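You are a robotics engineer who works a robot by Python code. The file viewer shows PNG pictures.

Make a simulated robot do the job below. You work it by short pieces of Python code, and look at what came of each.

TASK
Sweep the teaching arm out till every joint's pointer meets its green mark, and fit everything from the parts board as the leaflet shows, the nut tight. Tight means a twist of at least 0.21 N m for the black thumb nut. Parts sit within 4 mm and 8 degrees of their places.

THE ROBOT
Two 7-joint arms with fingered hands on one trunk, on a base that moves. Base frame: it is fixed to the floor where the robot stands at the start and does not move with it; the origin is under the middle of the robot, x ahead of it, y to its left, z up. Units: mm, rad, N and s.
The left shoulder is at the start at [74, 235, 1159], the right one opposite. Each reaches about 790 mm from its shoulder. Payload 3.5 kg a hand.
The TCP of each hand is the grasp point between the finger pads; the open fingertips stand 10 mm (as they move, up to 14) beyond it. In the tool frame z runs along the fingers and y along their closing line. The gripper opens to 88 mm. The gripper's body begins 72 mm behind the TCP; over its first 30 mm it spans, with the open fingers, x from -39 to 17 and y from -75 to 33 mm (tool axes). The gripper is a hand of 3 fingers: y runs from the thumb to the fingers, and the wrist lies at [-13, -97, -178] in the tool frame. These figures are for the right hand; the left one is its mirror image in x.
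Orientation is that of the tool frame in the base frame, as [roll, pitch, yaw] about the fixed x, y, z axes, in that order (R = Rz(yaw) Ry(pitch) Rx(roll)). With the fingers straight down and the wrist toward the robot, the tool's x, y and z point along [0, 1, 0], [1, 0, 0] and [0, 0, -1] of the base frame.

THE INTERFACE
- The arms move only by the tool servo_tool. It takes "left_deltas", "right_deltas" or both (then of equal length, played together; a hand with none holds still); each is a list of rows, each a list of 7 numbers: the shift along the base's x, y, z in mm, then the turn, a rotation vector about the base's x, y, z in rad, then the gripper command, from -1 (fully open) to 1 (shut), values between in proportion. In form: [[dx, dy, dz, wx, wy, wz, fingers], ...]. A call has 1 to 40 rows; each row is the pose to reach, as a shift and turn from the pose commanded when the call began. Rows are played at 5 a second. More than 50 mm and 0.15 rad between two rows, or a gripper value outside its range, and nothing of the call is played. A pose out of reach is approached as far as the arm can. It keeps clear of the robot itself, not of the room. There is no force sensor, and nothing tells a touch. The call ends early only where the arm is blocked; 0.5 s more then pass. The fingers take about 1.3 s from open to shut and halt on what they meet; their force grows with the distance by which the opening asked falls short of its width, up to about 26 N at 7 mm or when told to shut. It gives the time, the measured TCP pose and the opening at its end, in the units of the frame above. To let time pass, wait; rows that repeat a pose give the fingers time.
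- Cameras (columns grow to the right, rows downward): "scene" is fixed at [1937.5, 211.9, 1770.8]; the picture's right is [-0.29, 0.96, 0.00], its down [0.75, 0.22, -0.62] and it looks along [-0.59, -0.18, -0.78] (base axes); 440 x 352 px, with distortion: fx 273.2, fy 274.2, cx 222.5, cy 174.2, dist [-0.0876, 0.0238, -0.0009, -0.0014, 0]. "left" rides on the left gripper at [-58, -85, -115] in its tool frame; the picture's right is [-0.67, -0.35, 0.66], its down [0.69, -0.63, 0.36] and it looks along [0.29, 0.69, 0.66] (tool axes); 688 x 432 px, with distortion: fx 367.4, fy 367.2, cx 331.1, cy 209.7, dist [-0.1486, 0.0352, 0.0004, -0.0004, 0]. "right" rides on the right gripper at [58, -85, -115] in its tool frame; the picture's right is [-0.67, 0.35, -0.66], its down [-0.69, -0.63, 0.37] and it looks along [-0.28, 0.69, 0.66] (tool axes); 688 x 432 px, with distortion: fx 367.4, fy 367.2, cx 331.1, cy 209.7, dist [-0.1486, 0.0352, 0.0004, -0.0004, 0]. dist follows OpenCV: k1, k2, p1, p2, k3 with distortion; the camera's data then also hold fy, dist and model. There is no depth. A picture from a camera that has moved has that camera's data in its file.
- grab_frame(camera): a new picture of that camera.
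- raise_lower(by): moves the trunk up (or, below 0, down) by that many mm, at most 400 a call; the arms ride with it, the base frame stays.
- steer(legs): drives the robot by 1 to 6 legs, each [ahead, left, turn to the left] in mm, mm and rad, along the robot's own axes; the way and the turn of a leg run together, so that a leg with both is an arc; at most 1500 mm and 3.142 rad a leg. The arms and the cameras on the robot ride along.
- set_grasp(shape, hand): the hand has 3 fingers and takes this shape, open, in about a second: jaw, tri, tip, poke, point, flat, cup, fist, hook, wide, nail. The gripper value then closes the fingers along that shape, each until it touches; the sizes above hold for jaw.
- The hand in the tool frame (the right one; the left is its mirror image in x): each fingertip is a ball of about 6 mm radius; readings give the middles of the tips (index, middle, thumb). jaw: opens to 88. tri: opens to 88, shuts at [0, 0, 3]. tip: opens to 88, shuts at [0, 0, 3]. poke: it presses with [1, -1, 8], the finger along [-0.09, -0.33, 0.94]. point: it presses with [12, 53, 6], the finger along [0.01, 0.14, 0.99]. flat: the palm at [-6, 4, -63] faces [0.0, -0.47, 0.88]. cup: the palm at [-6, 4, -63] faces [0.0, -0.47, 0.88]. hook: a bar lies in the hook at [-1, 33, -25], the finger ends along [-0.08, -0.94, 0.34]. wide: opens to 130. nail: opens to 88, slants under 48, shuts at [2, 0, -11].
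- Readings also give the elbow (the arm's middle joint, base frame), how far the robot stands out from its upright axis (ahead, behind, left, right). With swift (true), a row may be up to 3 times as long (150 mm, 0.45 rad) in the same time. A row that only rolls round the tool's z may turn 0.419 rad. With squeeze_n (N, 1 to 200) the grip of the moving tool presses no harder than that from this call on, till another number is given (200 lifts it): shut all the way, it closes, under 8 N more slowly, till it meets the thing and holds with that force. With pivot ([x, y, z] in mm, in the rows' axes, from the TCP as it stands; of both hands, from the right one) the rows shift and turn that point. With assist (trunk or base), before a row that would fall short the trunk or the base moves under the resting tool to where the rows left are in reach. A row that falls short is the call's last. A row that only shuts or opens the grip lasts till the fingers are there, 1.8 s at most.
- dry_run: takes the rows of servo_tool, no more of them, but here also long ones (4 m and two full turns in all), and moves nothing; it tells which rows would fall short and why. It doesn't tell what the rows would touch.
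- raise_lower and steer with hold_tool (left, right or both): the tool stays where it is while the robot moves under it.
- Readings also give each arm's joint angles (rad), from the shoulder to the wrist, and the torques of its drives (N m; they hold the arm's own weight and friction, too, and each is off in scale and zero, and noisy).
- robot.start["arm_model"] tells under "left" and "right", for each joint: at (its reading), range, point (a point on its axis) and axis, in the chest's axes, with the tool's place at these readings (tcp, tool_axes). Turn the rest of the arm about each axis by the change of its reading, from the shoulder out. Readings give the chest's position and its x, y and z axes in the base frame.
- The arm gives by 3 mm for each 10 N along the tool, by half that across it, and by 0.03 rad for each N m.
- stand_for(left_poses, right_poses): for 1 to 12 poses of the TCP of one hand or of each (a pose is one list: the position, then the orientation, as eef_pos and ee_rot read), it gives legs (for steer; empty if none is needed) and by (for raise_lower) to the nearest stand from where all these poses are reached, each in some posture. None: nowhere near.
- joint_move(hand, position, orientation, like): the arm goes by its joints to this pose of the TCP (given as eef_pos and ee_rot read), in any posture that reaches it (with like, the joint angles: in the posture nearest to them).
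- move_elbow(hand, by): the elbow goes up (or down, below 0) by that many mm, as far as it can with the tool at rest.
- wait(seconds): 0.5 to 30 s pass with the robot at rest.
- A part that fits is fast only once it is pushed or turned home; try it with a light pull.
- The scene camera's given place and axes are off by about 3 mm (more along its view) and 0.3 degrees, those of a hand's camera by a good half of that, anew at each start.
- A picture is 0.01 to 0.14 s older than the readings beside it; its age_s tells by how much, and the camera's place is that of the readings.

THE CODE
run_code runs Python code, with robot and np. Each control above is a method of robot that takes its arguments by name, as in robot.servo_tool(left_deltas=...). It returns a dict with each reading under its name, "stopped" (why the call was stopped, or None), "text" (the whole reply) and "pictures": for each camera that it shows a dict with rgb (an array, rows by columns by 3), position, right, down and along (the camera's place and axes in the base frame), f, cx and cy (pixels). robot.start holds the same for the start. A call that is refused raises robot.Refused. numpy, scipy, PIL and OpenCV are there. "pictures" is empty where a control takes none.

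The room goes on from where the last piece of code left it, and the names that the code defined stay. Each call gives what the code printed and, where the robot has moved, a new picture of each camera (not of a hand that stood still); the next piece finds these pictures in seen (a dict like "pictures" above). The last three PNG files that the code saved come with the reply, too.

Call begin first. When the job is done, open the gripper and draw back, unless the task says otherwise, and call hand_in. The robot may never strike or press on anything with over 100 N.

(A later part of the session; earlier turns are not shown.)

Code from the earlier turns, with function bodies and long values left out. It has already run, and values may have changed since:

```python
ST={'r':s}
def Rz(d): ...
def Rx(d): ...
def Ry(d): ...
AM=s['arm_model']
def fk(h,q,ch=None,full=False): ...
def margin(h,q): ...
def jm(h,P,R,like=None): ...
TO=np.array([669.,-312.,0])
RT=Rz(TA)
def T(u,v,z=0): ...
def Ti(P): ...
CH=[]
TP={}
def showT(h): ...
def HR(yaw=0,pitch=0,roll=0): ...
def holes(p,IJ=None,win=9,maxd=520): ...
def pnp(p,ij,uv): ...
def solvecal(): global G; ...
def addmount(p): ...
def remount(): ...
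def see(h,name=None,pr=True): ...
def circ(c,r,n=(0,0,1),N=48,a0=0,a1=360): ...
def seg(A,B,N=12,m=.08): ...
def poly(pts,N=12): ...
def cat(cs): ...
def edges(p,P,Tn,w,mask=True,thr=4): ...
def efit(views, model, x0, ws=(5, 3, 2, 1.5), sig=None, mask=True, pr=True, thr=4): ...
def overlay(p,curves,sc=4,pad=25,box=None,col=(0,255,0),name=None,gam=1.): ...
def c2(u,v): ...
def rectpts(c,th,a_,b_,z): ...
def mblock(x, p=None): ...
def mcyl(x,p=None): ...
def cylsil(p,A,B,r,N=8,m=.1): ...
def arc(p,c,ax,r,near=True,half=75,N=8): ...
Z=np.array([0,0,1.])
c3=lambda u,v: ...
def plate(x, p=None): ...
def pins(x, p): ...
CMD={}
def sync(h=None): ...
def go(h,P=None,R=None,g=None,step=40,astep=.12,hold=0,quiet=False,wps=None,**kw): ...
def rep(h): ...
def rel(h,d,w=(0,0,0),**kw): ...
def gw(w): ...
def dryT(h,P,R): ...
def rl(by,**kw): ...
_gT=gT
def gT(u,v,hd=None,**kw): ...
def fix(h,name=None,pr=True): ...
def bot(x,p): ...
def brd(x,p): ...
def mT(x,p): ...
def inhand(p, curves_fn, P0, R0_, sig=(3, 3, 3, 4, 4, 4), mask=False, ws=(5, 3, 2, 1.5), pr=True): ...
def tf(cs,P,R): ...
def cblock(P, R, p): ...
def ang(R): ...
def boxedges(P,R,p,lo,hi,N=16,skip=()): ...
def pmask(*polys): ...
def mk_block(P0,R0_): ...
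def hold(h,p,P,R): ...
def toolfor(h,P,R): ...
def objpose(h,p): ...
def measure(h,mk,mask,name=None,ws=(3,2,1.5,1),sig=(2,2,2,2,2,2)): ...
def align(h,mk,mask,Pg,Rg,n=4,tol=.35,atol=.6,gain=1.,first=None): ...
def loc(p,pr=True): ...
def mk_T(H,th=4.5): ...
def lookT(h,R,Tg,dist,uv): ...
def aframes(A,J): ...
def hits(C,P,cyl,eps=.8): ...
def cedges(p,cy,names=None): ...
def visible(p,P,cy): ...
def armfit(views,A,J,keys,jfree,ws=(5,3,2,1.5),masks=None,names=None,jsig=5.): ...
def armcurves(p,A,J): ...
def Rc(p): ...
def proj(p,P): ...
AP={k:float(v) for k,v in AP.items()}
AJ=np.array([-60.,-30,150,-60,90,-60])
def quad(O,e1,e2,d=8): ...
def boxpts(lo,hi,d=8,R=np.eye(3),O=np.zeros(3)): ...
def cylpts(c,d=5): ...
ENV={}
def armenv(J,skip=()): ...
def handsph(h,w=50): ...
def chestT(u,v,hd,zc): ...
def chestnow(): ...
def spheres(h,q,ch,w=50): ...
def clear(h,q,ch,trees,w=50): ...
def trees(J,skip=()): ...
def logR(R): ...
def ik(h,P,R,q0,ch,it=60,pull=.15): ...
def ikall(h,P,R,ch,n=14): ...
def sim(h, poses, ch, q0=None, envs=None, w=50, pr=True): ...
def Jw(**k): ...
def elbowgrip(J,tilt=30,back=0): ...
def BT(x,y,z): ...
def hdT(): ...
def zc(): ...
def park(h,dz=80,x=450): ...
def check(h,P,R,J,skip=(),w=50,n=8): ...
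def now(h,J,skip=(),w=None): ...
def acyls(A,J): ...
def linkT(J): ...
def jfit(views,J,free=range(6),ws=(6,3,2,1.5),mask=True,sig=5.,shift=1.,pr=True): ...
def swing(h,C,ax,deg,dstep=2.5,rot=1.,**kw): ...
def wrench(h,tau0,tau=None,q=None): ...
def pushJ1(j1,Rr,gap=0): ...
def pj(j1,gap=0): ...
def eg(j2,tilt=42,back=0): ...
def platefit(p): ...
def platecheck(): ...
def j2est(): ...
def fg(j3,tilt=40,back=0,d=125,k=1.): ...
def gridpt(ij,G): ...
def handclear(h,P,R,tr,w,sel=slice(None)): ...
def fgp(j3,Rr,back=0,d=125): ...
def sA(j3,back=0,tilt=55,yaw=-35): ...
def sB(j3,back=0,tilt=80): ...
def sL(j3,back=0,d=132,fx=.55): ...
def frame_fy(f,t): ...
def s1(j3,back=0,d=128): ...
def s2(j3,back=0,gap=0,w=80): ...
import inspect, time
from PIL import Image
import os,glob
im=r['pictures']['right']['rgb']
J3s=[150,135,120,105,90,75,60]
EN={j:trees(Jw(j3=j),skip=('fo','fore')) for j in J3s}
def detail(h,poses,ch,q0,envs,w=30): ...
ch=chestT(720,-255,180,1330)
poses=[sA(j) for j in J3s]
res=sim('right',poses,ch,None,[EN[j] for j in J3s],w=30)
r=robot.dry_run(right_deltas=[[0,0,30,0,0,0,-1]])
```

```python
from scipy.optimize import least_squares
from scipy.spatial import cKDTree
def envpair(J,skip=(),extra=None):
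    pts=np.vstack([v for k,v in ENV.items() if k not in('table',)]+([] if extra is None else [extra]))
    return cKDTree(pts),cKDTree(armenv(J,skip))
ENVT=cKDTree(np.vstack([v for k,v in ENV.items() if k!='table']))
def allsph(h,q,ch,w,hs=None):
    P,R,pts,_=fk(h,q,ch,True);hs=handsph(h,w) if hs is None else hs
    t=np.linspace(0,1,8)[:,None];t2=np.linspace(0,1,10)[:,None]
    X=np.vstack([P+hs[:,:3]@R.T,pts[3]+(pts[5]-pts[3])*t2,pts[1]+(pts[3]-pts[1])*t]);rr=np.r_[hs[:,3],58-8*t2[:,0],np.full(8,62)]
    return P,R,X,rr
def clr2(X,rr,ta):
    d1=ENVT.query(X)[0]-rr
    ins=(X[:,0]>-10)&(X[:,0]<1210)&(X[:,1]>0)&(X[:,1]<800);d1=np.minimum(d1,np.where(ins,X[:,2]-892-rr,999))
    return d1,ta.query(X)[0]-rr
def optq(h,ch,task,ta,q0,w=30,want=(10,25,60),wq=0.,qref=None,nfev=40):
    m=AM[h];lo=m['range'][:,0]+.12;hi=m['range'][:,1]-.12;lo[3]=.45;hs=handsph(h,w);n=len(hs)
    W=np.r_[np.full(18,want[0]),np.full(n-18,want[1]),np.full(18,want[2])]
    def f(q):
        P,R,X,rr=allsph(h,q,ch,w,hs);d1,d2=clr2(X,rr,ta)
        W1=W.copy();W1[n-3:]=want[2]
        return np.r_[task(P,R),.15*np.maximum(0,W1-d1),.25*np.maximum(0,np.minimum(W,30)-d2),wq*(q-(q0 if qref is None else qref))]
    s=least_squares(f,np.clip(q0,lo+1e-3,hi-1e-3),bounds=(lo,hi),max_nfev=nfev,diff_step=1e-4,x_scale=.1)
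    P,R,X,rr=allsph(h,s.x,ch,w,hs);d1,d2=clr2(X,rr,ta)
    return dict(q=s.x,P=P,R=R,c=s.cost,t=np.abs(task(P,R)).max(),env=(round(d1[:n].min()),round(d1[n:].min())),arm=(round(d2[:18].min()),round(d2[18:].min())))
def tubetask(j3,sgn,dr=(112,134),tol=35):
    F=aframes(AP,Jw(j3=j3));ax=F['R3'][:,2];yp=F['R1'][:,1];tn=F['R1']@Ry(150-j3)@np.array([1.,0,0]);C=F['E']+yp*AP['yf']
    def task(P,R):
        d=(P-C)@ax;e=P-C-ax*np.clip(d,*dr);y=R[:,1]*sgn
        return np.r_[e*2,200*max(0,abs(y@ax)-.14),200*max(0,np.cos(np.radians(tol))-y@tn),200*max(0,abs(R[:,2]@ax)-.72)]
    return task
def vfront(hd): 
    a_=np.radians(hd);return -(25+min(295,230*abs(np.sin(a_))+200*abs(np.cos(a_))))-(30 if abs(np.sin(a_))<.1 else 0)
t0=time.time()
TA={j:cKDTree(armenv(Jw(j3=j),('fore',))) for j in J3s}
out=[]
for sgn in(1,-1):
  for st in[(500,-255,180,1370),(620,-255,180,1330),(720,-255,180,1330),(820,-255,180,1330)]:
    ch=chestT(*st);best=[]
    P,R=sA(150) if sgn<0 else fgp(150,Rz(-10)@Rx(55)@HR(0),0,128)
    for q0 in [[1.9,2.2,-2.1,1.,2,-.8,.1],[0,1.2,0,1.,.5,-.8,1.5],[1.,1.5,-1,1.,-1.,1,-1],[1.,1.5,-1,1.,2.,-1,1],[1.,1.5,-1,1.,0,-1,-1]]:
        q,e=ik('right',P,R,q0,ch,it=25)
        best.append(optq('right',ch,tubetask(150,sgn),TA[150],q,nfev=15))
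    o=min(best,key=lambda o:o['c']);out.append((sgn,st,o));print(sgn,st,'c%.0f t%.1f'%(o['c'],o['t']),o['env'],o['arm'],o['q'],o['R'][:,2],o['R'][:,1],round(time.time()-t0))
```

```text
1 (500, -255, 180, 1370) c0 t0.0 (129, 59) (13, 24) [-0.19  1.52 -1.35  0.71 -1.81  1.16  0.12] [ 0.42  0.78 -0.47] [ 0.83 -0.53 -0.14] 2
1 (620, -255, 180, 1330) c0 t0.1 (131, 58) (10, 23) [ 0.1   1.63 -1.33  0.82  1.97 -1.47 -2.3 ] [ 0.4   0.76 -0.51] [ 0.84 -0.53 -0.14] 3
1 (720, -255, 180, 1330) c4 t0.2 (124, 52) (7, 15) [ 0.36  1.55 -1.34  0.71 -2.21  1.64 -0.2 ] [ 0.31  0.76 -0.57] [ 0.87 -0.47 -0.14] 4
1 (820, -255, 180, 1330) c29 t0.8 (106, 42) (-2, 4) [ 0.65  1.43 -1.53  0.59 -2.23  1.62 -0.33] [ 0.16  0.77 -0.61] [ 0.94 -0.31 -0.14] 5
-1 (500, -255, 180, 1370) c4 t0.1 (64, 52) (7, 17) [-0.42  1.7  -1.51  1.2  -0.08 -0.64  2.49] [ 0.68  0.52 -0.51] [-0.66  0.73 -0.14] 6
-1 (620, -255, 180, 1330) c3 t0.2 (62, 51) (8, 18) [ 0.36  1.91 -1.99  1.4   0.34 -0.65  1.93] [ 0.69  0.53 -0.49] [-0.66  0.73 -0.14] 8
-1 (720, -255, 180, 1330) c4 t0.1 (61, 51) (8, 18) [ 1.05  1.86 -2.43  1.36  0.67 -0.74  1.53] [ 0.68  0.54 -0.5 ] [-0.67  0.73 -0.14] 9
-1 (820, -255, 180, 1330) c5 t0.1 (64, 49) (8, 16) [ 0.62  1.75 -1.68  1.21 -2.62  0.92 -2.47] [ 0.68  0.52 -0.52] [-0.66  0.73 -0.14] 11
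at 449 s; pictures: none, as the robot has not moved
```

```python
def stroke(st,q,sgn=1,js=J3s,want=(11,25,75),pr=True):
    ch=chestT(*st);o_=[]
    for i,j in enumerate(js):
        o=optq('right',ch,tubetask(j,sgn),TA[j],q,want=want,wq=0 if i==0 else 1.5,nfev=25);q=o['q'];o_.append(o)
        F=aframes(AP,Jw(j3=j))
        if pr: print(j,'c%.0f t%.1f'%(o['c'],o['t']),o['env'],o['arm'],o['q'],F['R1'].T@o['R'][:,2],F['R1'].T@o['R'][:,1],'d%.0f'%((o['P']-F['E'])@F['R3'][:,2]))
    return o_
for st,q in[((540,-255,180,1360),[-0.1,1.55,-1.35,0.75,-1.81,1.16,0.12]),((540,-255,180,1360),[0.1,1.63,-1.33,0.82,1.97,-1.47,-2.3]),((620,-255,180,1360),[0.1,1.55,-1.35,0.75,-1.81,1.16,0.12])]:
    print(st);oo=stroke(st,np.array(q))
```

```text
(540, -255, 180, 1360)
150 c1 t0.1 (143, 70) (11, 20) [ 0.    1.56 -1.54  0.69 -1.65  1.25 -0.06] [ 0.24  0.8  -0.55] [ 0.92 -0.37 -0.14] d117
135 c0 t0.0 (147, 76) (15, 36) [ 0.05  1.58 -1.51  0.68 -1.65  1.24 -0.06] [ 0.18  0.8  -0.57] [ 0.91 -0.35 -0.21] d122
120 c0 t0.0 (154, 87) (11, 25) [ 0.09  1.6  -1.46  0.68 -1.63  1.24  0.  ] [ 0.14  0.82 -0.55] [ 0.87 -0.37 -0.34] d129
105 c0 t0.0 (174, 113) (21, 25) [ 0.1   1.65 -1.39  0.67 -1.59  1.29  0.14] [ 0.19  0.85 -0.49] [ 0.72 -0.46 -0.52] d117
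90 c0 t0.1 (185, 142) (22, 21) [ 0.09  1.72 -1.34  0.65 -1.44  1.3   0.19] [ 0.21  0.84 -0.5 ] [ 0.54 -0.52 -0.66] d112
75 c4 t0.8 (198, 171) (17, 14) [ 0.03  1.79 -1.29  0.64 -1.25  1.3   0.22] [ 0.21  0.83 -0.52] [ 0.35 -0.56 -0.75] d112
60 c6 t0.5 (220, 214) (16, 12) [-0.13  1.96 -1.37  0.81 -0.66  1.06  0.15] [ 0.08  0.83 -0.55] [ 0.14 -0.56 -0.82] d112
(540, -255, 180, 1360)
150 c1 t0.2 (143, 70) (11, 20) [-0.    1.57 -1.52  0.69  2.17 -1.25 -2.51] [ 0.24  0.8  -0.55] [ 0.92 -0.37 -0.14] d117
135 c0 t0.0 (147, 77) (15, 36) [ 0.04  1.58 -1.49  0.69  2.17 -1.24 -2.51] [ 0.18  0.81 -0.56] [ 0.91 -0.35 -0.21] d122
120 c0 t0.0 (153, 87) (11, 25) [ 0.08  1.6  -1.44  0.69  2.17 -1.23 -2.45] [ 0.14  0.83 -0.55] [ 0.87 -0.37 -0.34] d129
105 c0 t0.0 (170, 110) (24, 25) [ 0.09  1.65 -1.36  0.68  2.21 -1.31 -2.22] [ 0.21  0.86 -0.46] [ 0.72 -0.45 -0.52] d114
90 c1 t0.1 (185, 145) (22, 21) [ 0.03  1.75 -1.29  0.73  2.36 -1.24 -2.19] [ 0.19  0.86 -0.48] [ 0.55 -0.49 -0.67] d112
75 c1 t0.2 (197, 185) (22, 20) [-0.11  1.94 -1.31  0.94  2.62 -0.92 -2.34] [ 0.06  0.88 -0.48] [ 0.36 -0.47 -0.81] d112
60 c1 t0.1 (187, 185) (27, 23) [ 0.13  2.14 -1.69  1.29  2.74 -0.27 -2.66] [-0.15  0.94 -0.29] [ 0.14 -0.27 -0.95] d112
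(620, -255, 180, 1360)
150 c3 t0.2 (136, 68) (9, 17) [ 0.16  1.56 -1.46  0.71 -1.88  1.4  -0.1 ] [ 0.18  0.8  -0.58] [ 0.94 -0.31 -0.14] d122
135 c0 t0.0 (140, 77) (15, 37) [ 0.21  1.57 -1.43  0.7  -1.88  1.38 -0.1 ] [ 0.12  0.8  -0.59] [ 0.93 -0.29 -0.21] d122
120 c0 t0.0 (146, 88) (13, 30) [ 0.24  1.59 -1.38  0.7  -1.86  1.35 -0.02] [ 0.06  0.82 -0.57] [ 0.89 -0.3  -0.35] d127
105 c0 t0.0 (167, 112) (14, 25) [ 0.25  1.63 -1.3   0.68 -1.76  1.34  0.09] [ 0.04  0.84 -0.54] [ 0.74 -0.39 -0.55] d126
90 c0 t0.0 (181, 142) (22, 25) [ 0.25  1.7  -1.24  0.67 -1.67  1.37  0.19] [ 0.08  0.85 -0.52] [ 0.56 -0.47 -0.68] d116
75 c0 t0.1 (198, 172) (22, 23) [ 0.21  1.77 -1.18  0.63 -1.46  1.37  0.2 ] [ 0.07  0.82 -0.57] [ 0.35 -0.55 -0.76] d112
60 c6 t0.8 (220, 201) (15, 12) [ 0.11  1.86 -1.13  0.69 -1.28  1.3   0.34] [ 0.1   0.83 -0.55] [ 0.14 -0.56 -0.82] d112
at 449 s; pictures: none, as the robot has not moved
```

```python
go('right',(880,450,1330),quiet=True)
park('right')
rl(1360-zc());sync()
gT(760,-400,150);gT(540,-400,180);gT(540,-290,180)
print(ST['r']['stands out'],BT(0,0,0),hdT(),zc(),CMD['right'][0],CMD['left'][0])
```

```text
Traceback (most recent call last):
  File "code107", line 2, in <module>
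    park('right')
    ~~~~^^^^^^^^^
  File "code72", line 7, in park
    return go(h,BT(x,240 if h=='left' else -240,zc()+dz),HR(hdT()))
                ~~^^^^^^^^^^^^^^^^^^^^^^^^^^^^^^^^^^^^^^
  File "code72", line 3, in BT
    b_=Ti([*base()[:2],0]);return b_+Rz(np.degrees(base()[2])-TA)@np.array([x,y,z],float)
                                        ~~~~~~~~~~~~~~~~~~~~~^~~
TypeError: unsupported operand type(s) for -: 'float' and 'dict'
at 452 s; pictures: scene, right
```

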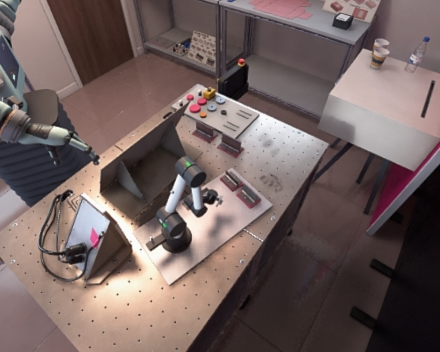

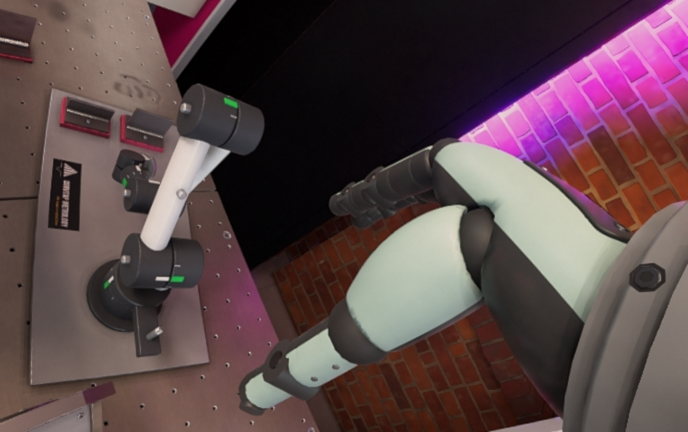

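```python
TRA=TA
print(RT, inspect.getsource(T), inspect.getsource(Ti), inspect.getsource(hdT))
TA=float(np.degrees(np.arctan2(RT[1,0],RT[0,0])));print(TA,hdT())
import types,builtins,dis
def gnames(co):
    s={i.argval for i in dis.get_instructions(co) if i.opname=='LOAD_GLOBAL'}
    for c in co.co_consts:
        if isinstance(c,types.CodeType): s|=gnames(c)
    return s
used=set()
for k,v in list(globals().items()):
    if isinstance(v,types.FunctionType) and v.__globals__ is globals(): used|=gnames(v.__code__)
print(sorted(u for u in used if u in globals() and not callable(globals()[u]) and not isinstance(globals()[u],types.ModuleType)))
def stroke(st,q,sgn=1,js=J3s,want=(11,25,75),pr=True): raise Exception
```

```text
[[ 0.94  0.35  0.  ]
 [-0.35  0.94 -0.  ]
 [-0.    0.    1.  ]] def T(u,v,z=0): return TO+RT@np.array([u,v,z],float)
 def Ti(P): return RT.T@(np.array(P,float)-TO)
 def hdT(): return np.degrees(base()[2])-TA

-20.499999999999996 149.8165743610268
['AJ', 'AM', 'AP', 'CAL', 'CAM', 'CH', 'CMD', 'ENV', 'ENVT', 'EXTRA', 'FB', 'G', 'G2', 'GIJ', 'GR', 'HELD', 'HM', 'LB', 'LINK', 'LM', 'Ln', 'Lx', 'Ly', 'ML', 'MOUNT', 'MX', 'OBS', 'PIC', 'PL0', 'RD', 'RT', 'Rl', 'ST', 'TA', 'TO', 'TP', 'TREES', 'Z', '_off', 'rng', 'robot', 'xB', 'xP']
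at 452 s; pictures: none, as the robot has not moved
```

```python
TA=-20.5
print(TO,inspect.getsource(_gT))
park('right')
rl(1360-zc());sync()
gT(760,-400,150);gT(540,-400,180);gT(540,-290,180)
print(ST['r']['stands out'],BT(0,0,0),hdT(),zc(),CMD['right'][0],CMD['left'][0])
```

```text
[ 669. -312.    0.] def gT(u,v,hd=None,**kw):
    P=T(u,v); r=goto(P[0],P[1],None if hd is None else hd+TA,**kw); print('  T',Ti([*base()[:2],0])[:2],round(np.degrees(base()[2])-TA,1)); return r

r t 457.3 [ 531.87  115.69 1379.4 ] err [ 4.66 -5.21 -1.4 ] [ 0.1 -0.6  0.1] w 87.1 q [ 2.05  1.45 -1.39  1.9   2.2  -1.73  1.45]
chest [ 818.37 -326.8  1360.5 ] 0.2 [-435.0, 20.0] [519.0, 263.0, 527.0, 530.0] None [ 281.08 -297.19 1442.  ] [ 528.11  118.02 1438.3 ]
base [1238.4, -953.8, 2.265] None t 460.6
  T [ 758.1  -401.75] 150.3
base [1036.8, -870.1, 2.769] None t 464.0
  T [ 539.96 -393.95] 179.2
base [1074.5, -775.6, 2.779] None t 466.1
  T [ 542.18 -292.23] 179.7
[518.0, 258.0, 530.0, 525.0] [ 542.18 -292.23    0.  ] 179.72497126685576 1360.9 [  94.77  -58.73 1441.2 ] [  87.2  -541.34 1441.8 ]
at 466 s; pictures: scene, right, left
```

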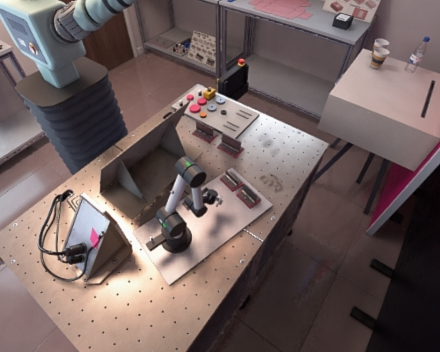

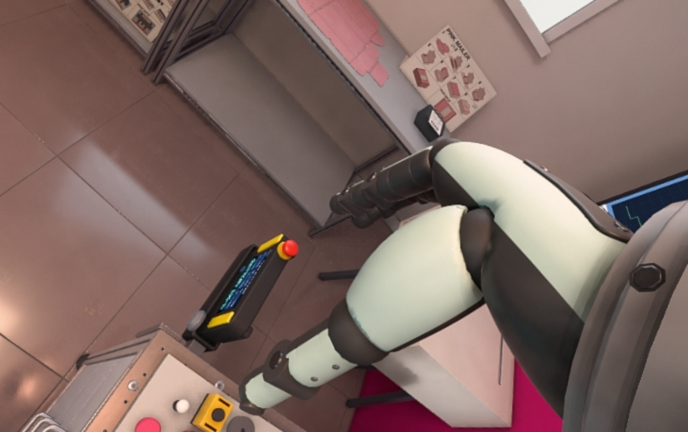

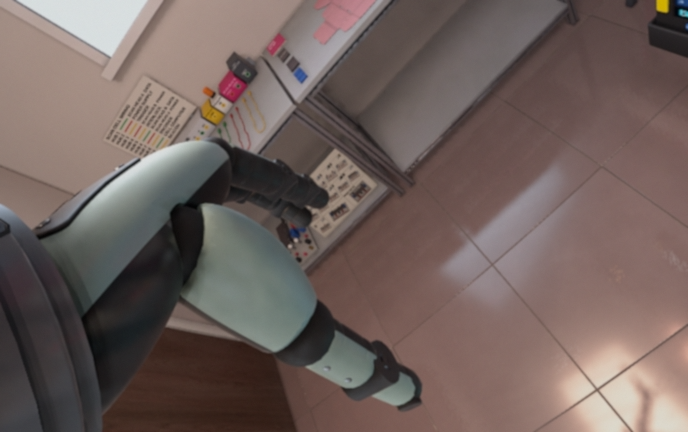

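```python
def sC(j3,back=0,d=122,deep=6,off=0):
    F=aframes(AP,Jw(j3=j3));js=[60,90,120,150]
    f_=F['R1']@np.array([np.interp(j3,js,[0,.15,.2,.3]),np.interp(j3,js,[.95,.9,.86,.8]),np.interp(j3,js,[-.3,-.38,-.46,-.52])]);f_/=np.linalg.norm(f_)
    y=np.cross(f_,F['R3'][:,2]);y/=np.linalg.norm(y);y*=np.sign(y@(F['R1'][:,0]-Z));R=np.stack([np.cross(y,f_),y,f_],1)
    return F['E']+F['R3'][:,2]*d+F['R1'][:,1]*AP['yf']+f_*(deep-back)+y*off,R
def ptask(P0,R0): return lambda P,R:np.r_[(P-P0)*2,logR(R@R0.T)*300]
def plan(h,st,poses,tas,q,w=30,want=(11,25,75),wq=1.5):
    ch=chestT(*st) if st is not None else chestnow();o_=[]
    for i,((P,R),ta) in enumerate(zip(poses,tas)):
        o=optq(h,ch,ptask(P,R),ta,np.array(q,float),w=w,want=want,wq=0 if i==0 else wq,nfev=25);q=o['q'];o_.append(o)
        print(i,P.round(),'t%.1f'%o['t'],'env',o['env'],'arm',o['arm'],o['q'])
    return o_
for st in[(542,-292,180,1360),(542,-262,180,1360),(542,-262,180,1330)]:
    print(st);oo=plan('right',st,[sC(j) for j in J3s],[TRA[j] for j in J3s],[0,1.56,-1.54,.69,2.17,-1.25,-2.5])
for w in(40,46,52):
  for off in(0,-3):
    print(w,off,[round(handclear('right',*sC(150,b_,off=off),{'arm':TRA[150]},w)['arm']) for b_ in(0,10,20,30,45,60,90)])
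```

```text
(542, -292, 180, 1360)
0 [ 680.  606. 1058.] t31.0 env (113, 28) arm (6, 20) [ 0.02  1.43 -1.57  0.45  2.12 -1.21 -2.67]
1 [ 649.  613. 1062.] t29.2 env (121, 42) arm (19, 36) [ 0.07  1.46 -1.58  0.45  2.21 -1.17 -2.55]
2 [ 620.  621. 1074.] t24.4 env (132, 61) arm (18, 28) [ 0.12  1.5  -1.58  0.45  2.29 -1.13 -2.45]
3 [ 596.  627. 1094.] t18.5 env (148, 83) arm (17, 20) [ 0.16  1.55 -1.56  0.45  2.37 -1.11 -2.36]
4 [ 577.  632. 1120.] t8.7 env (170, 108) arm (11, 9) [ 0.19  1.61 -1.56  0.45  2.48 -1.08 -2.28]
5 [ 564.  635. 1149.] t0.7 env (187, 149) arm (7, 3) [ 0.16  1.78 -1.56  0.66  2.58 -0.87 -2.26]
6 [ 560.  636. 1181.] t1.3 env (197, 180) arm (7, 1) [ 1.    1.95 -2.43  0.86  2.74 -0.57 -2.41]
(542, -262, 180, 1360)
0 [ 680.  606. 1058.] t6.8 env (140, 35) arm (12, 22) [ 0.05  1.41 -1.61  0.45  2.19 -1.33 -2.61]
1 [ 649.  613. 1062.] t5.5 env (147, 50) arm (14, 28) [ 0.12  1.45 -1.63  0.45  2.28 -1.29 -2.5 ]
2 [ 620.  621. 1074.] t0.3 env (158, 71) arm (14, 20) [ 0.18  1.5  -1.64  0.46  2.36 -1.25 -2.4 ]
3 [ 596.  627. 1094.] t0.3 env (168, 103) arm (12, 13) [ 0.22  1.62 -1.63  0.61  2.36 -1.15 -2.25]
4 [ 577.  632. 1120.] t0.6 env (172, 137) arm (9, 6) [ 0.25  1.76 -1.62  0.78  2.36 -1.01 -2.12]
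5 [ 564.  635. 1149.] t0.7 env (187, 168) arm (7, 3) [ 0.24  1.93 -1.63  0.99  2.38 -0.73 -2.09]
6 [ 560.  636. 1181.] t0.8 env (198, 191) arm (7, 1) [ 0.38  2.07 -1.8   1.14  2.51 -0.46 -2.21]
(542, -262, 180, 1330)
0 [ 680.  606. 1058.] t2.1 env (145, 38) arm (13, 23) [ 0.05  1.52 -1.59  0.56  2.18 -1.35 -2.6 ]
1 [ 649.  613. 1062.] t1.1 env (149, 52) arm (13, 27) [ 0.14  1.55 -1.66  0.55  2.3  -1.31 -2.49]
2 [ 620.  621. 1074.] t0.1 env (158, 76) arm (13, 20) [ 0.19  1.63 -1.63  0.62  2.32 -1.24 -2.37]
3 [ 596.  627. 1094.] t0.3 env (168, 103) arm (12, 13) [ 0.22  1.72 -1.6   0.71  2.35 -1.16 -2.24]
4 [ 577.  632. 1120.] t0.6 env (172, 134) arm (9, 6) [ 0.24  1.84 -1.59  0.83  2.37 -1.03 -2.13]
5 [ 564.  635. 1149.] t0.7 env (187, 164) arm (7, 3) [ 0.23  2.   -1.61  1.01  2.42 -0.77 -2.13]
6 [ 560.  636. 1181.] t0.8 env (198, 187) arm (7, 1) [ 0.39  2.13 -1.78  1.15  2.56 -0.52 -2.26]
40 0 [14, 12, 11, 10, 12, 15, 26]
40 -3 [13, 15, 13, 12, 14, 17, 27]
46 0 [12, 10, 8, 7, 10, 13, 24]
46 -3 [14, 12, 11, 10, 12, 15, 26]
52 0 [9, 8, 6, 5, 8, 11, 23]
52 -3 [12, 10, 8, 7, 10, 13, 24]
at 466 s; pictures: none, as the robot has not moved
```

```python
def sC(j3,back=0,d=119,deep=3,off=0):
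    F=aframes(AP,Jw(j3=j3));js=[60,90,120,150]
    f_=F['R1']@np.array([np.interp(j3,js,[-.15,.03,.13,.22]),np.interp(j3,js,[.92,.88,.83,.8]),np.interp(j3,js,[-.38,-.46,-.53,-.56])]);f_/=np.linalg.norm(f_)
    y=np.cross(f_,F['R3'][:,2]);y/=np.linalg.norm(y);y*=np.sign(y@(F['R1'][:,0]-Z));R=np.stack([np.cross(y,f_),y,f_],1)
    return F['E']+F['R3'][:,2]*d+F['R1'][:,1]*AP['yf']+f_*(deep-back)+y*off,R
for st in[(542,-260,180,1360),(542,-260,180,1335),(520,-260,180,1345),(570,-260,180,1345)]:
    print(st);oo=plan('right',st,[sC(j) for j in J3s],[TRA[j] for j in J3s],[0,1.56,-1.54,.69,2.17,-1.25,-2.5])
for w in(40,46,52):
  for off in(0,-3):
    print(w,off,[round(handclear('right',*sC(150,b_,off=off),{'arm':TRA[150]},w)['arm']) for b_ in(0,10,20,30,45,60,90)])
```

```text
(542, -260, 180, 1360)
0 [ 678.  604. 1062.] t0.6 env (133, 55) arm (7, 16) [ 0.03  1.52 -1.58  0.66  2.08 -1.24 -2.6 ]
1 [ 648.  611. 1066.] t0.1 env (147, 71) arm (16, 35) [ 0.07  1.55 -1.55  0.62  2.22 -1.22 -2.53]
2 [ 620.  618. 1078.] t0.0 env (160, 96) arm (16, 31) [ 0.08  1.62 -1.5   0.65  2.32 -1.17 -2.46]
3 [ 596.  624. 1097.] t0.0 env (171, 125) arm (16, 25) [ 0.08  1.73 -1.47  0.76  2.38 -1.05 -2.37]
4 [ 578.  628. 1122.] t0.1 env (175, 154) arm (16, 19) [ 0.06  1.85 -1.48  0.89  2.49 -0.88 -2.35]
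5 [ 566.  631. 1151.] t0.2 env (190, 181) arm (15, 16) [ 0.09  1.98 -1.59  1.04  2.74 -0.63 -2.52]
6 [ 562.  632. 1182.] t0.2 env (208, 200) arm (15, 15) [ 0.88  2.14 -2.2   1.11  2.74 -0.52 -2.63]
(542, -260, 180, 1335)
0 [ 678.  604. 1062.] t0.4 env (133, 57) arm (7, 16) [ 0.01  1.62 -1.56  0.77  2.07 -1.24 -2.58]
1 [ 648.  611. 1066.] t0.0 env (147, 73) arm (16, 35) [ 0.05  1.65 -1.52  0.73  2.2  -1.22 -2.52]
2 [ 620.  618. 1078.] t0.0 env (160, 96) arm (16, 31) [ 0.06  1.7  -1.47  0.74  2.32 -1.17 -2.46]
3 [ 596.  624. 1097.] t0.0 env (171, 123) arm (16, 25) [ 0.05  1.8  -1.45  0.82  2.4  -1.05 -2.39]
4 [ 578.  628. 1122.] t0.1 env (175, 150) arm (16, 19) [ 0.05  1.91 -1.47  0.92  2.53 -0.89 -2.38]
5 [ 566.  631. 1151.] t0.2 env (190, 177) arm (15, 16) [ 0.24  2.04 -1.71  1.05  2.74 -0.67 -2.53]
6 [ 562.  632. 1182.] t0.2 env (208, 197) arm (15, 15) [ 0.81  2.19 -2.09  1.12  2.74 -0.58 -2.62]
(520, -260, 180, 1345)
0 [ 678.  604. 1062.] t0.5 env (133, 56) arm (7, 16) [-0.08  1.58 -1.48  0.73  2.06 -1.19 -2.61]
1 [ 648.  611. 1066.] t0.0 env (147, 73) arm (16, 35) [-0.05  1.61 -1.45  0.7   2.2  -1.17 -2.55]
2 [ 620.  618. 1078.] t0.0 env (160, 97) arm (16, 31) [-0.06  1.68 -1.4   0.72  2.33 -1.12 -2.49]
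3 [ 596.  624. 1097.] t0.0 env (171, 124) arm (16, 25) [-0.08  1.78 -1.38  0.81  2.43 -1.   -2.43]
4 [ 578.  628. 1122.] t0.1 env (175, 153) arm (16, 19) [-0.11  1.89 -1.4   0.92  2.6  -0.83 -2.45]
5 [ 566.  631. 1151.] t0.2 env (190, 178) arm (15, 16) [ 0.57  2.03 -2.06  1.03  2.74 -0.64 -2.59]
6 [ 562.  632. 1182.] t0.2 env (208, 197) arm (15, 15) [ 0.98  2.21 -2.26  1.1   2.74 -0.57 -2.68]
(570, -260, 180, 1345)
0 [ 678.  604. 1062.] t0.5 env (133, 56) arm (7, 16) [ 0.16  1.57 -1.69  0.72  2.1  -1.29 -2.57]
1 [ 648.  611. 1066.] t0.1 env (147, 71) arm (16, 35) [ 0.21  1.59 -1.67  0.66  2.24 -1.27 -2.5 ]
2 [ 620.  618. 1078.] t0.0 env (160, 94) arm (16, 31) [ 0.24  1.65 -1.63  0.67  2.33 -1.22 -2.43]
3 [ 596.  624. 1097.] t0.0 env (171, 122) arm (16, 25) [ 0.26  1.75 -1.6   0.77  2.37 -1.11 -2.33]
4 [ 578.  628. 1122.] t0.1 env (175, 150) arm (16, 19) [ 0.27  1.87 -1.59  0.89  2.43 -0.96 -2.28]
5 [ 566.  631. 1151.] t0.2 env (190, 178) arm (15, 16) [ 0.32  2.   -1.67  1.03  2.56 -0.72 -2.36]
6 [ 562.  632. 1182.] t0.2 env (208, 199) arm (15, 15) [ 0.62  2.14 -1.93  1.13  2.74 -0.55 -2.55]
40 0 [7, 7, 6, 4, 5, 8, 19]
40 -3 [9, 10, 8, 6, 7, 10, 20]
46 0 [7, 5, 3, 1, 3, 6, 18]
46 -3 [9, 7, 6, 4, 5, 8, 19]
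52 0 [5, 2, 0, -1, 1, 4, 17]
52 -3 [8, 5, 3, 1, 3, 6, 18]
at 466 s; pictures: none, as the robot has not moved
```

```python
rl(1340-zc());sync()
gT(545,-260,180)
def jmT(h,P,R,like=None):
    r=jm(h,T(*P),RT@R,like);sync(h);return r
def clr(h,J=None,skip=(),w=40):
    o=clear(h,np.array(ST['r'][h+'_joint angles']),chestnow(),trees(AJ if J is None else J,skip),w);print(o);return o
P,R=sC(150,130,d=123);Ph=P+[0,0,230]
o=optq('right',chestnow(),ptask(Ph,R),TRA[150],np.array([0,1.9,-1.54,1.2,-1.65,1.25,-.06]));print(o['q'],o['t'],Ph)
jmT('right',Ph,R,o['q']);clr('right')
```

```text
chest [ 565.98 -294.22 1342.  ] 0.4 [-413.0, 41.0] [518.0, 258.0, 527.0, 530.0] None [  86.52 -537.22 1422.8 ] [  94.17  -53.4  1418.5 ]
base [1086.5, -747.2, 2.789] None t 470.9
  T [ 543.47 -261.43] 180.3
[ 0.89  2.45 -1.57  1.47 -2.71  2.27 -0.77] 14.009593817210925 [ 626.11  509.48 1360.91]
right t 476.0 pos [1433.7, -55.2, 1361.4] rot [-3.137, -0.974, 0.703] w 87.1 q [0.749, 2.505, -1.529, 1.552, -2.506, 2.079, -0.62] elb [1317.6, -349.2, 1533.8]  
{'fing': (144, 'arm'), 'hand': (195, 'arm'), 'fore': (266, 'leaf'), 'upper': (322, 'leaf')}
at 476 s; pictures: scene, right, left
```

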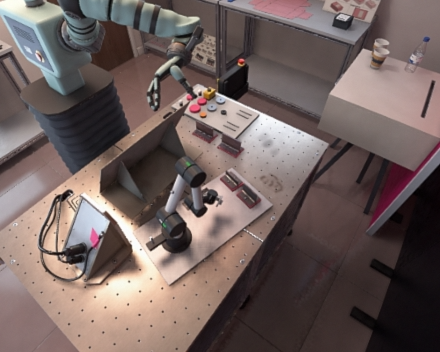

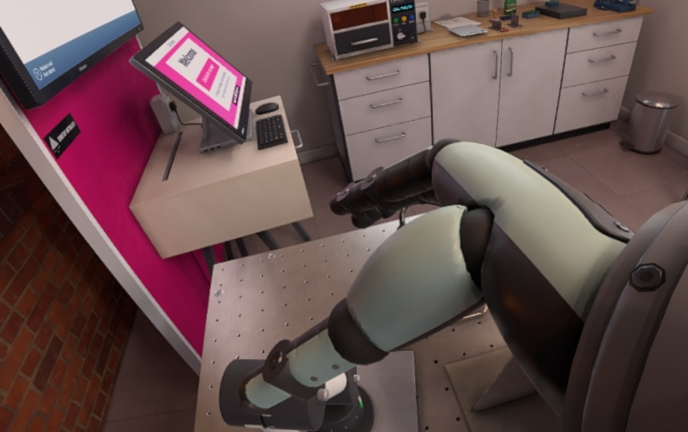

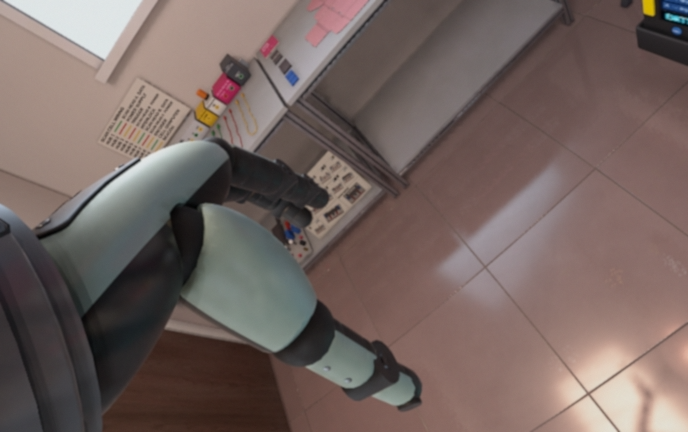

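```python
P,R=sC(150,130,d=123)
go('right',P+[0,0,110],R,gw(42));clr('right')
go('right',P,R);clr('right')
p=fix('right','k0')
```

```text
r t 479.3 [ 623.69  510.87 1240.7 ] err [-2.43  1.39 -0.21] [ 0.1 -0.2  0.1] w 40.8 q [ 0.81  2.32 -1.8   1.6  -2.4   1.85 -0.21]
{'fing': (48, 'arm'), 'hand': (108, 'arm'), 'fore': (153, 'leaf'), 'upper': (291, 'leaf')}
r t 480.5 [ 623.99  509.49 1132.4 ] err [-2.13  0.01  1.49] [ 0.3 -0.4  0. ] w 42.5 q [ 0.84  2.05 -2.09  1.52 -2.21  1.56  0.14]
{'fing': (44, 'arm'), 'hand': (63, 'leaf'), 'fore': (64, 'leaf'), 'upper': (240, 'leaf')}
loc n 6 0 tcp [ 624.59  508.96 1132.2 ] d [-1.09 -1.52 -0.69] [-0.16  0.11 -0.04]
at 481 s; pictures: scene, right
```

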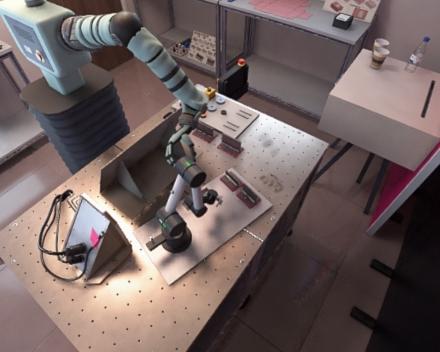

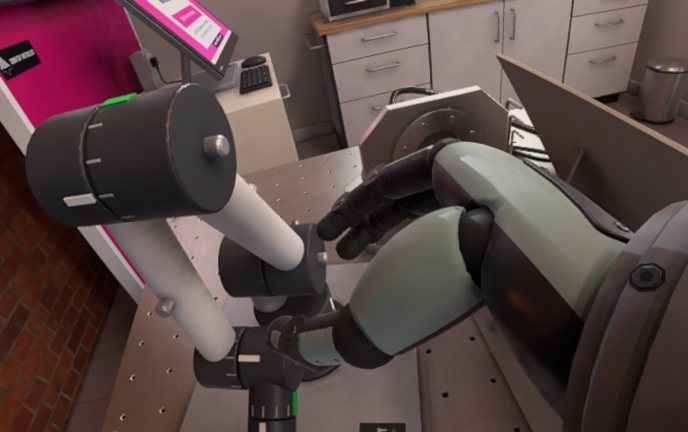

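```python
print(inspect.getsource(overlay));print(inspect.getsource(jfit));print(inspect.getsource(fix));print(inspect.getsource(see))
overlay(p,armcurves(p,AP,AJ),3,(0,60,400,432),'a.png',0.7)
```

```text
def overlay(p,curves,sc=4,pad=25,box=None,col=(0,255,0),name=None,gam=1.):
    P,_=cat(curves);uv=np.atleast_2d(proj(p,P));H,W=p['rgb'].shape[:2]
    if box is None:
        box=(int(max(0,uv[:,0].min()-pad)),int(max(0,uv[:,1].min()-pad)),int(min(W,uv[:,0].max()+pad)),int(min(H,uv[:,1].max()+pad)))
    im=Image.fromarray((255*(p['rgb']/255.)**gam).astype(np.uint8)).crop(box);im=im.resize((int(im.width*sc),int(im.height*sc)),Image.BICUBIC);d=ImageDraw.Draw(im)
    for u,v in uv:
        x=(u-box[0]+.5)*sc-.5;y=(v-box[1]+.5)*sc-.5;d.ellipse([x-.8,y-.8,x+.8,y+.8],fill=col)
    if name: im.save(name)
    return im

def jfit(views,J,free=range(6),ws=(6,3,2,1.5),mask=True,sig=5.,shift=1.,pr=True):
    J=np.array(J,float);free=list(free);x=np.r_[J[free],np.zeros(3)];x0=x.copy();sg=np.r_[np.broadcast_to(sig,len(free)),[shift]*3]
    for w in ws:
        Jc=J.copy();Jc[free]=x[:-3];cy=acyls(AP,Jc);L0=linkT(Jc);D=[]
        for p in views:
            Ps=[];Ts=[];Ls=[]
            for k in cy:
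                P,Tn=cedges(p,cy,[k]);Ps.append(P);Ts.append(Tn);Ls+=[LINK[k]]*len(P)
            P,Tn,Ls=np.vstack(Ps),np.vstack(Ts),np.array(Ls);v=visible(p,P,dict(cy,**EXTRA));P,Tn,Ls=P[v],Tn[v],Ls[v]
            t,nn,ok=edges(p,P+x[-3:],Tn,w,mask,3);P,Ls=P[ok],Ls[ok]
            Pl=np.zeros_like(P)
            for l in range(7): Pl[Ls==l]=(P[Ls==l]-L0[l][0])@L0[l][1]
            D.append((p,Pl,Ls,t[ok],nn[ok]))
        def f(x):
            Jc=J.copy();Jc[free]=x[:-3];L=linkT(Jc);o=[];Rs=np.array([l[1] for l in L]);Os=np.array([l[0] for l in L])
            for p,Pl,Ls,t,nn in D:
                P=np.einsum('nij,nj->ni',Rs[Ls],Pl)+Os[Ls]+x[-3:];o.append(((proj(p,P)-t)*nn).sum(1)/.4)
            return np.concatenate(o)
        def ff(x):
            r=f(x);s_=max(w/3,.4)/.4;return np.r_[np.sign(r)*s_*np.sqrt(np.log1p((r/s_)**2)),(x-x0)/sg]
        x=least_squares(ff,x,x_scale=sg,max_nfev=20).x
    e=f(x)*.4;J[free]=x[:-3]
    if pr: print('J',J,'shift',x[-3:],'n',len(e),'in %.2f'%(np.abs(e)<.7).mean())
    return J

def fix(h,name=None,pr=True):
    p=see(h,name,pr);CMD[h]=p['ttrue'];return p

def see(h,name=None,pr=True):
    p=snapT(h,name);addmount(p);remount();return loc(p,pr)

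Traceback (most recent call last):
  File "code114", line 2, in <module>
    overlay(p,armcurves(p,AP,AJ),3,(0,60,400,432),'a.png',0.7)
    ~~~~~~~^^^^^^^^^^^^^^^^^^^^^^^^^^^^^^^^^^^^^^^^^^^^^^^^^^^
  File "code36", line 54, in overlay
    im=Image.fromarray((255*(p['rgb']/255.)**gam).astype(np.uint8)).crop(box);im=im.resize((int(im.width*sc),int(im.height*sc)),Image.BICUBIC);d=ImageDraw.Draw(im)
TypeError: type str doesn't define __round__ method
at 481 s; pictures: none, as the robot has not moved
```

```python
def ov(p,J=None,sc=3,box=None,name='a.png',gam=.7,extra=[]): overlay(p,armcurves(p,AP,AJ if J is None else J)+extra,sc,box=box,name=name,gam=gam)
ov(p,box=(0,60,400,432))
jfit([p],AJ,free=[0,1,2],shift=2)
```

```text
J [  0.71  29.94 150.84 -60.    90.   -60.  ] shift [-2.61 -0.64  1.13] n 351 in 0.60
at 481 s; pictures: a.png
```

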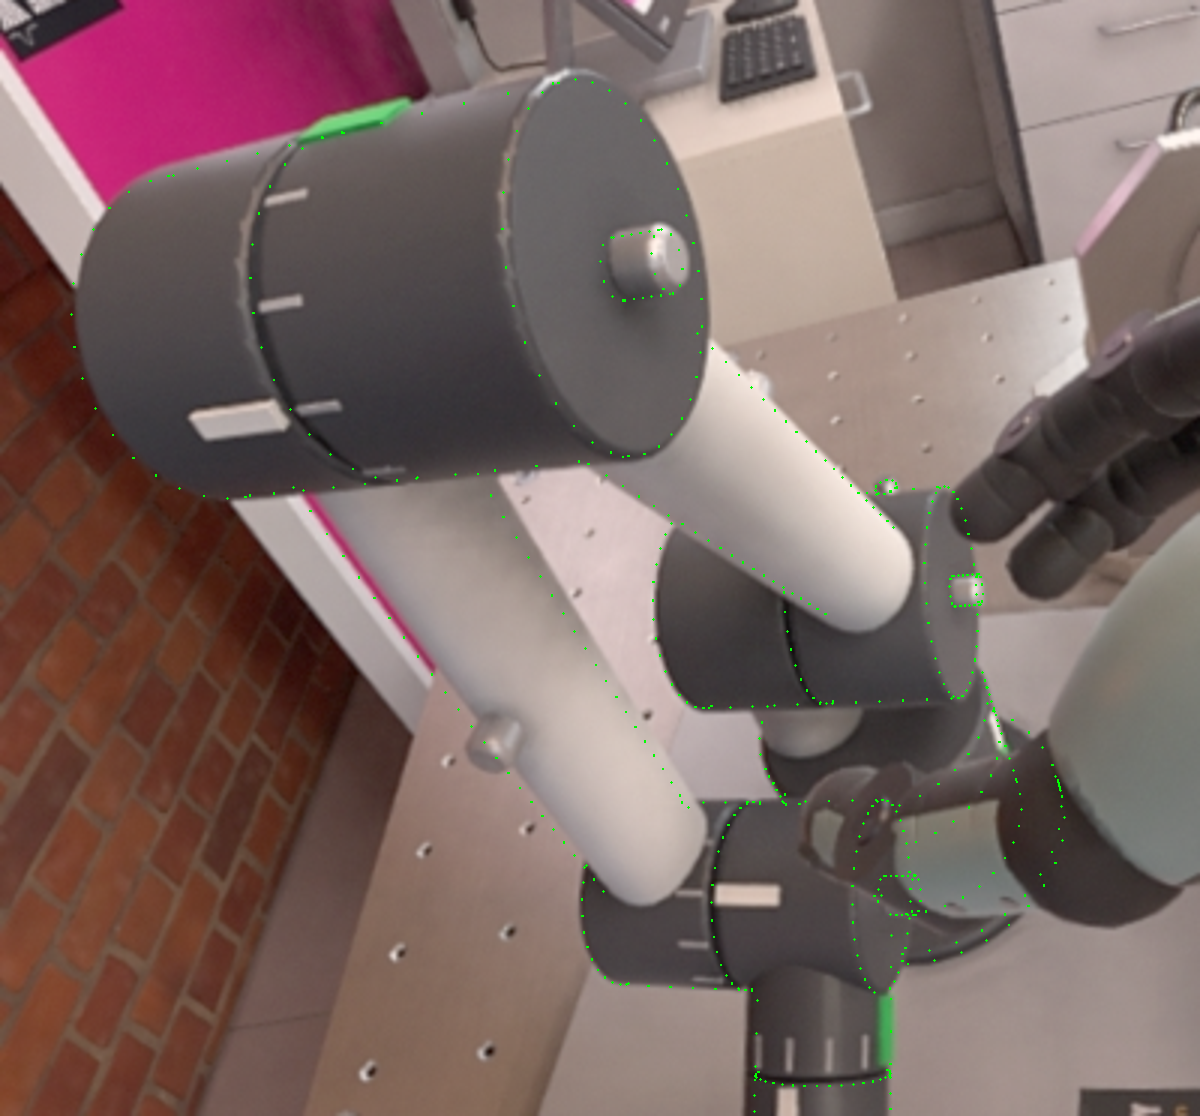

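```python
go('right',*sC(150,70,d=123,off=-2));c_=clr('right',skip=('fore',),w=42)
if c_['fore'][0]>35:
    go('right',*sC(150,35,d=123,off=-2),step=20);c_=clr('right',skip=('fore',),w=42)
print(dryT('right',*sC(150,0,d=123)))
p=fix('right','k1');ov(p,box=(0,60,460,432))
```

```text
r t 484.0 [ 651.37  554.75 1092.  ] err [ 2.86  0.82 -5.35] [ 0.2 -0.1  0.1] w 42.5 q [ 0.7   1.82 -2.24  1.21 -1.86  1.25  0.14]
{'fing': (17, 'arm'), 'hand': (46, 'arm'), 'fore': (69, 'leaf'), 'upper': (190, 'leaf')}
r t 485.1 [ 664.14  579.7  1073.5 ] err [ 1.55  0.41 -4.27] [ 0.2 -0.1  0.1] w 42.5 q [ 0.47  1.69 -2.13  0.99 -1.66  1.16  0.04]
{'fing': (9, 'arm'), 'hand': (35, 'arm'), 'fore': (66, 'leaf'), 'upper': (153, 'leaf')}
every row is in reach
loc n 9 0 tcp [ 664.1   577.69 1073.19] d [-0.88 -1.95 -1.73] [-0.03  0.1  -0.08]
at 485 s; pictures: scene, right, a.png
```

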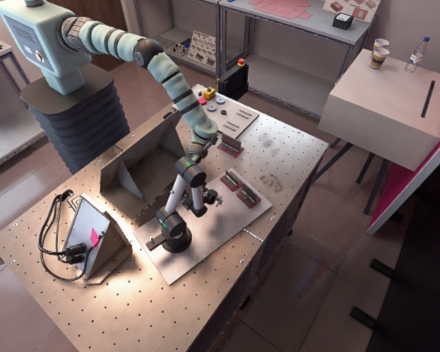

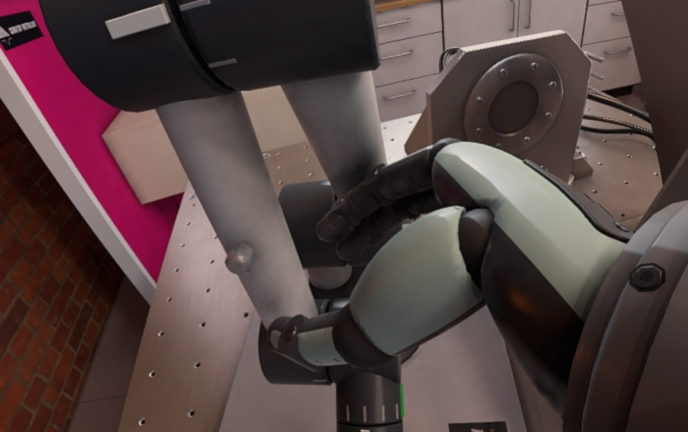

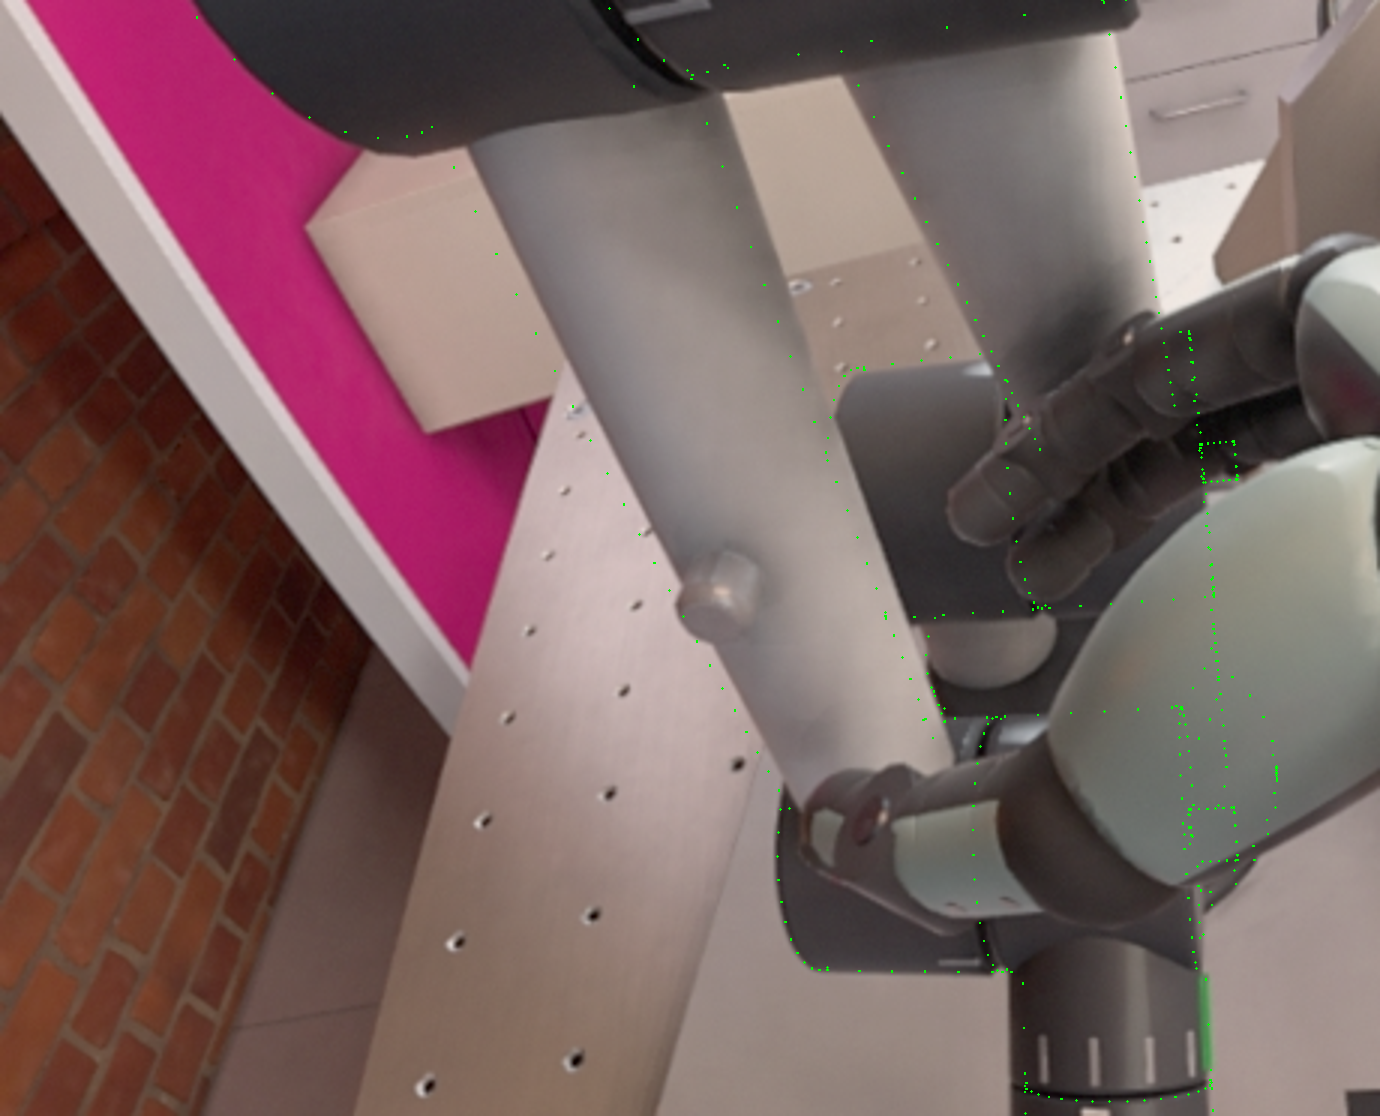

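```python
go('right',*sC(150,0,d=122,deep=5,off=-1),step=12);clr('right',skip=('fore',),w=42)
go('right',g=1,squeeze_n=26)
print(ST['r']['right_fingertips']);tau0=np.array(ST['r']['right_joint torques'])
p=see('right','k2');ov(p,box=(0,60,460,432),sc=2)
```

```text
r t 488.7 [ 679.75  608.49 1059.5 ] err [1.39 2.87 1.43] [-0.2  0.2 -0. ] w 42.5 q [ 0.26  1.52 -2.07  0.64 -1.39  1.14 -0.2 ]
{'fing': (10, 'arm'), 'hand': (18, 'arm'), 'fore': (48, 'leaf'), 'upper': (101, 'leaf')}
r t 490.8 [ 679.99  610.71 1058.5 ] err [1.63 5.09 0.43] [-0.3  0.1 -0. ] w 17.8 q [ 0.25  1.52 -2.06  0.64 -1.39  1.13 -0.2 ]
[[4.8, 9.8, 2.4], [-9.7, 18.0, 3.3], [1.0, -10.6, 1.1]]
loc n 14 0 tcp [ 680.57  609.62 1059.11] d [-1.45 -2.04 -1.16] [-0.07  0.17 -0.02]
at 491 s; pictures: scene, right, a.png
```

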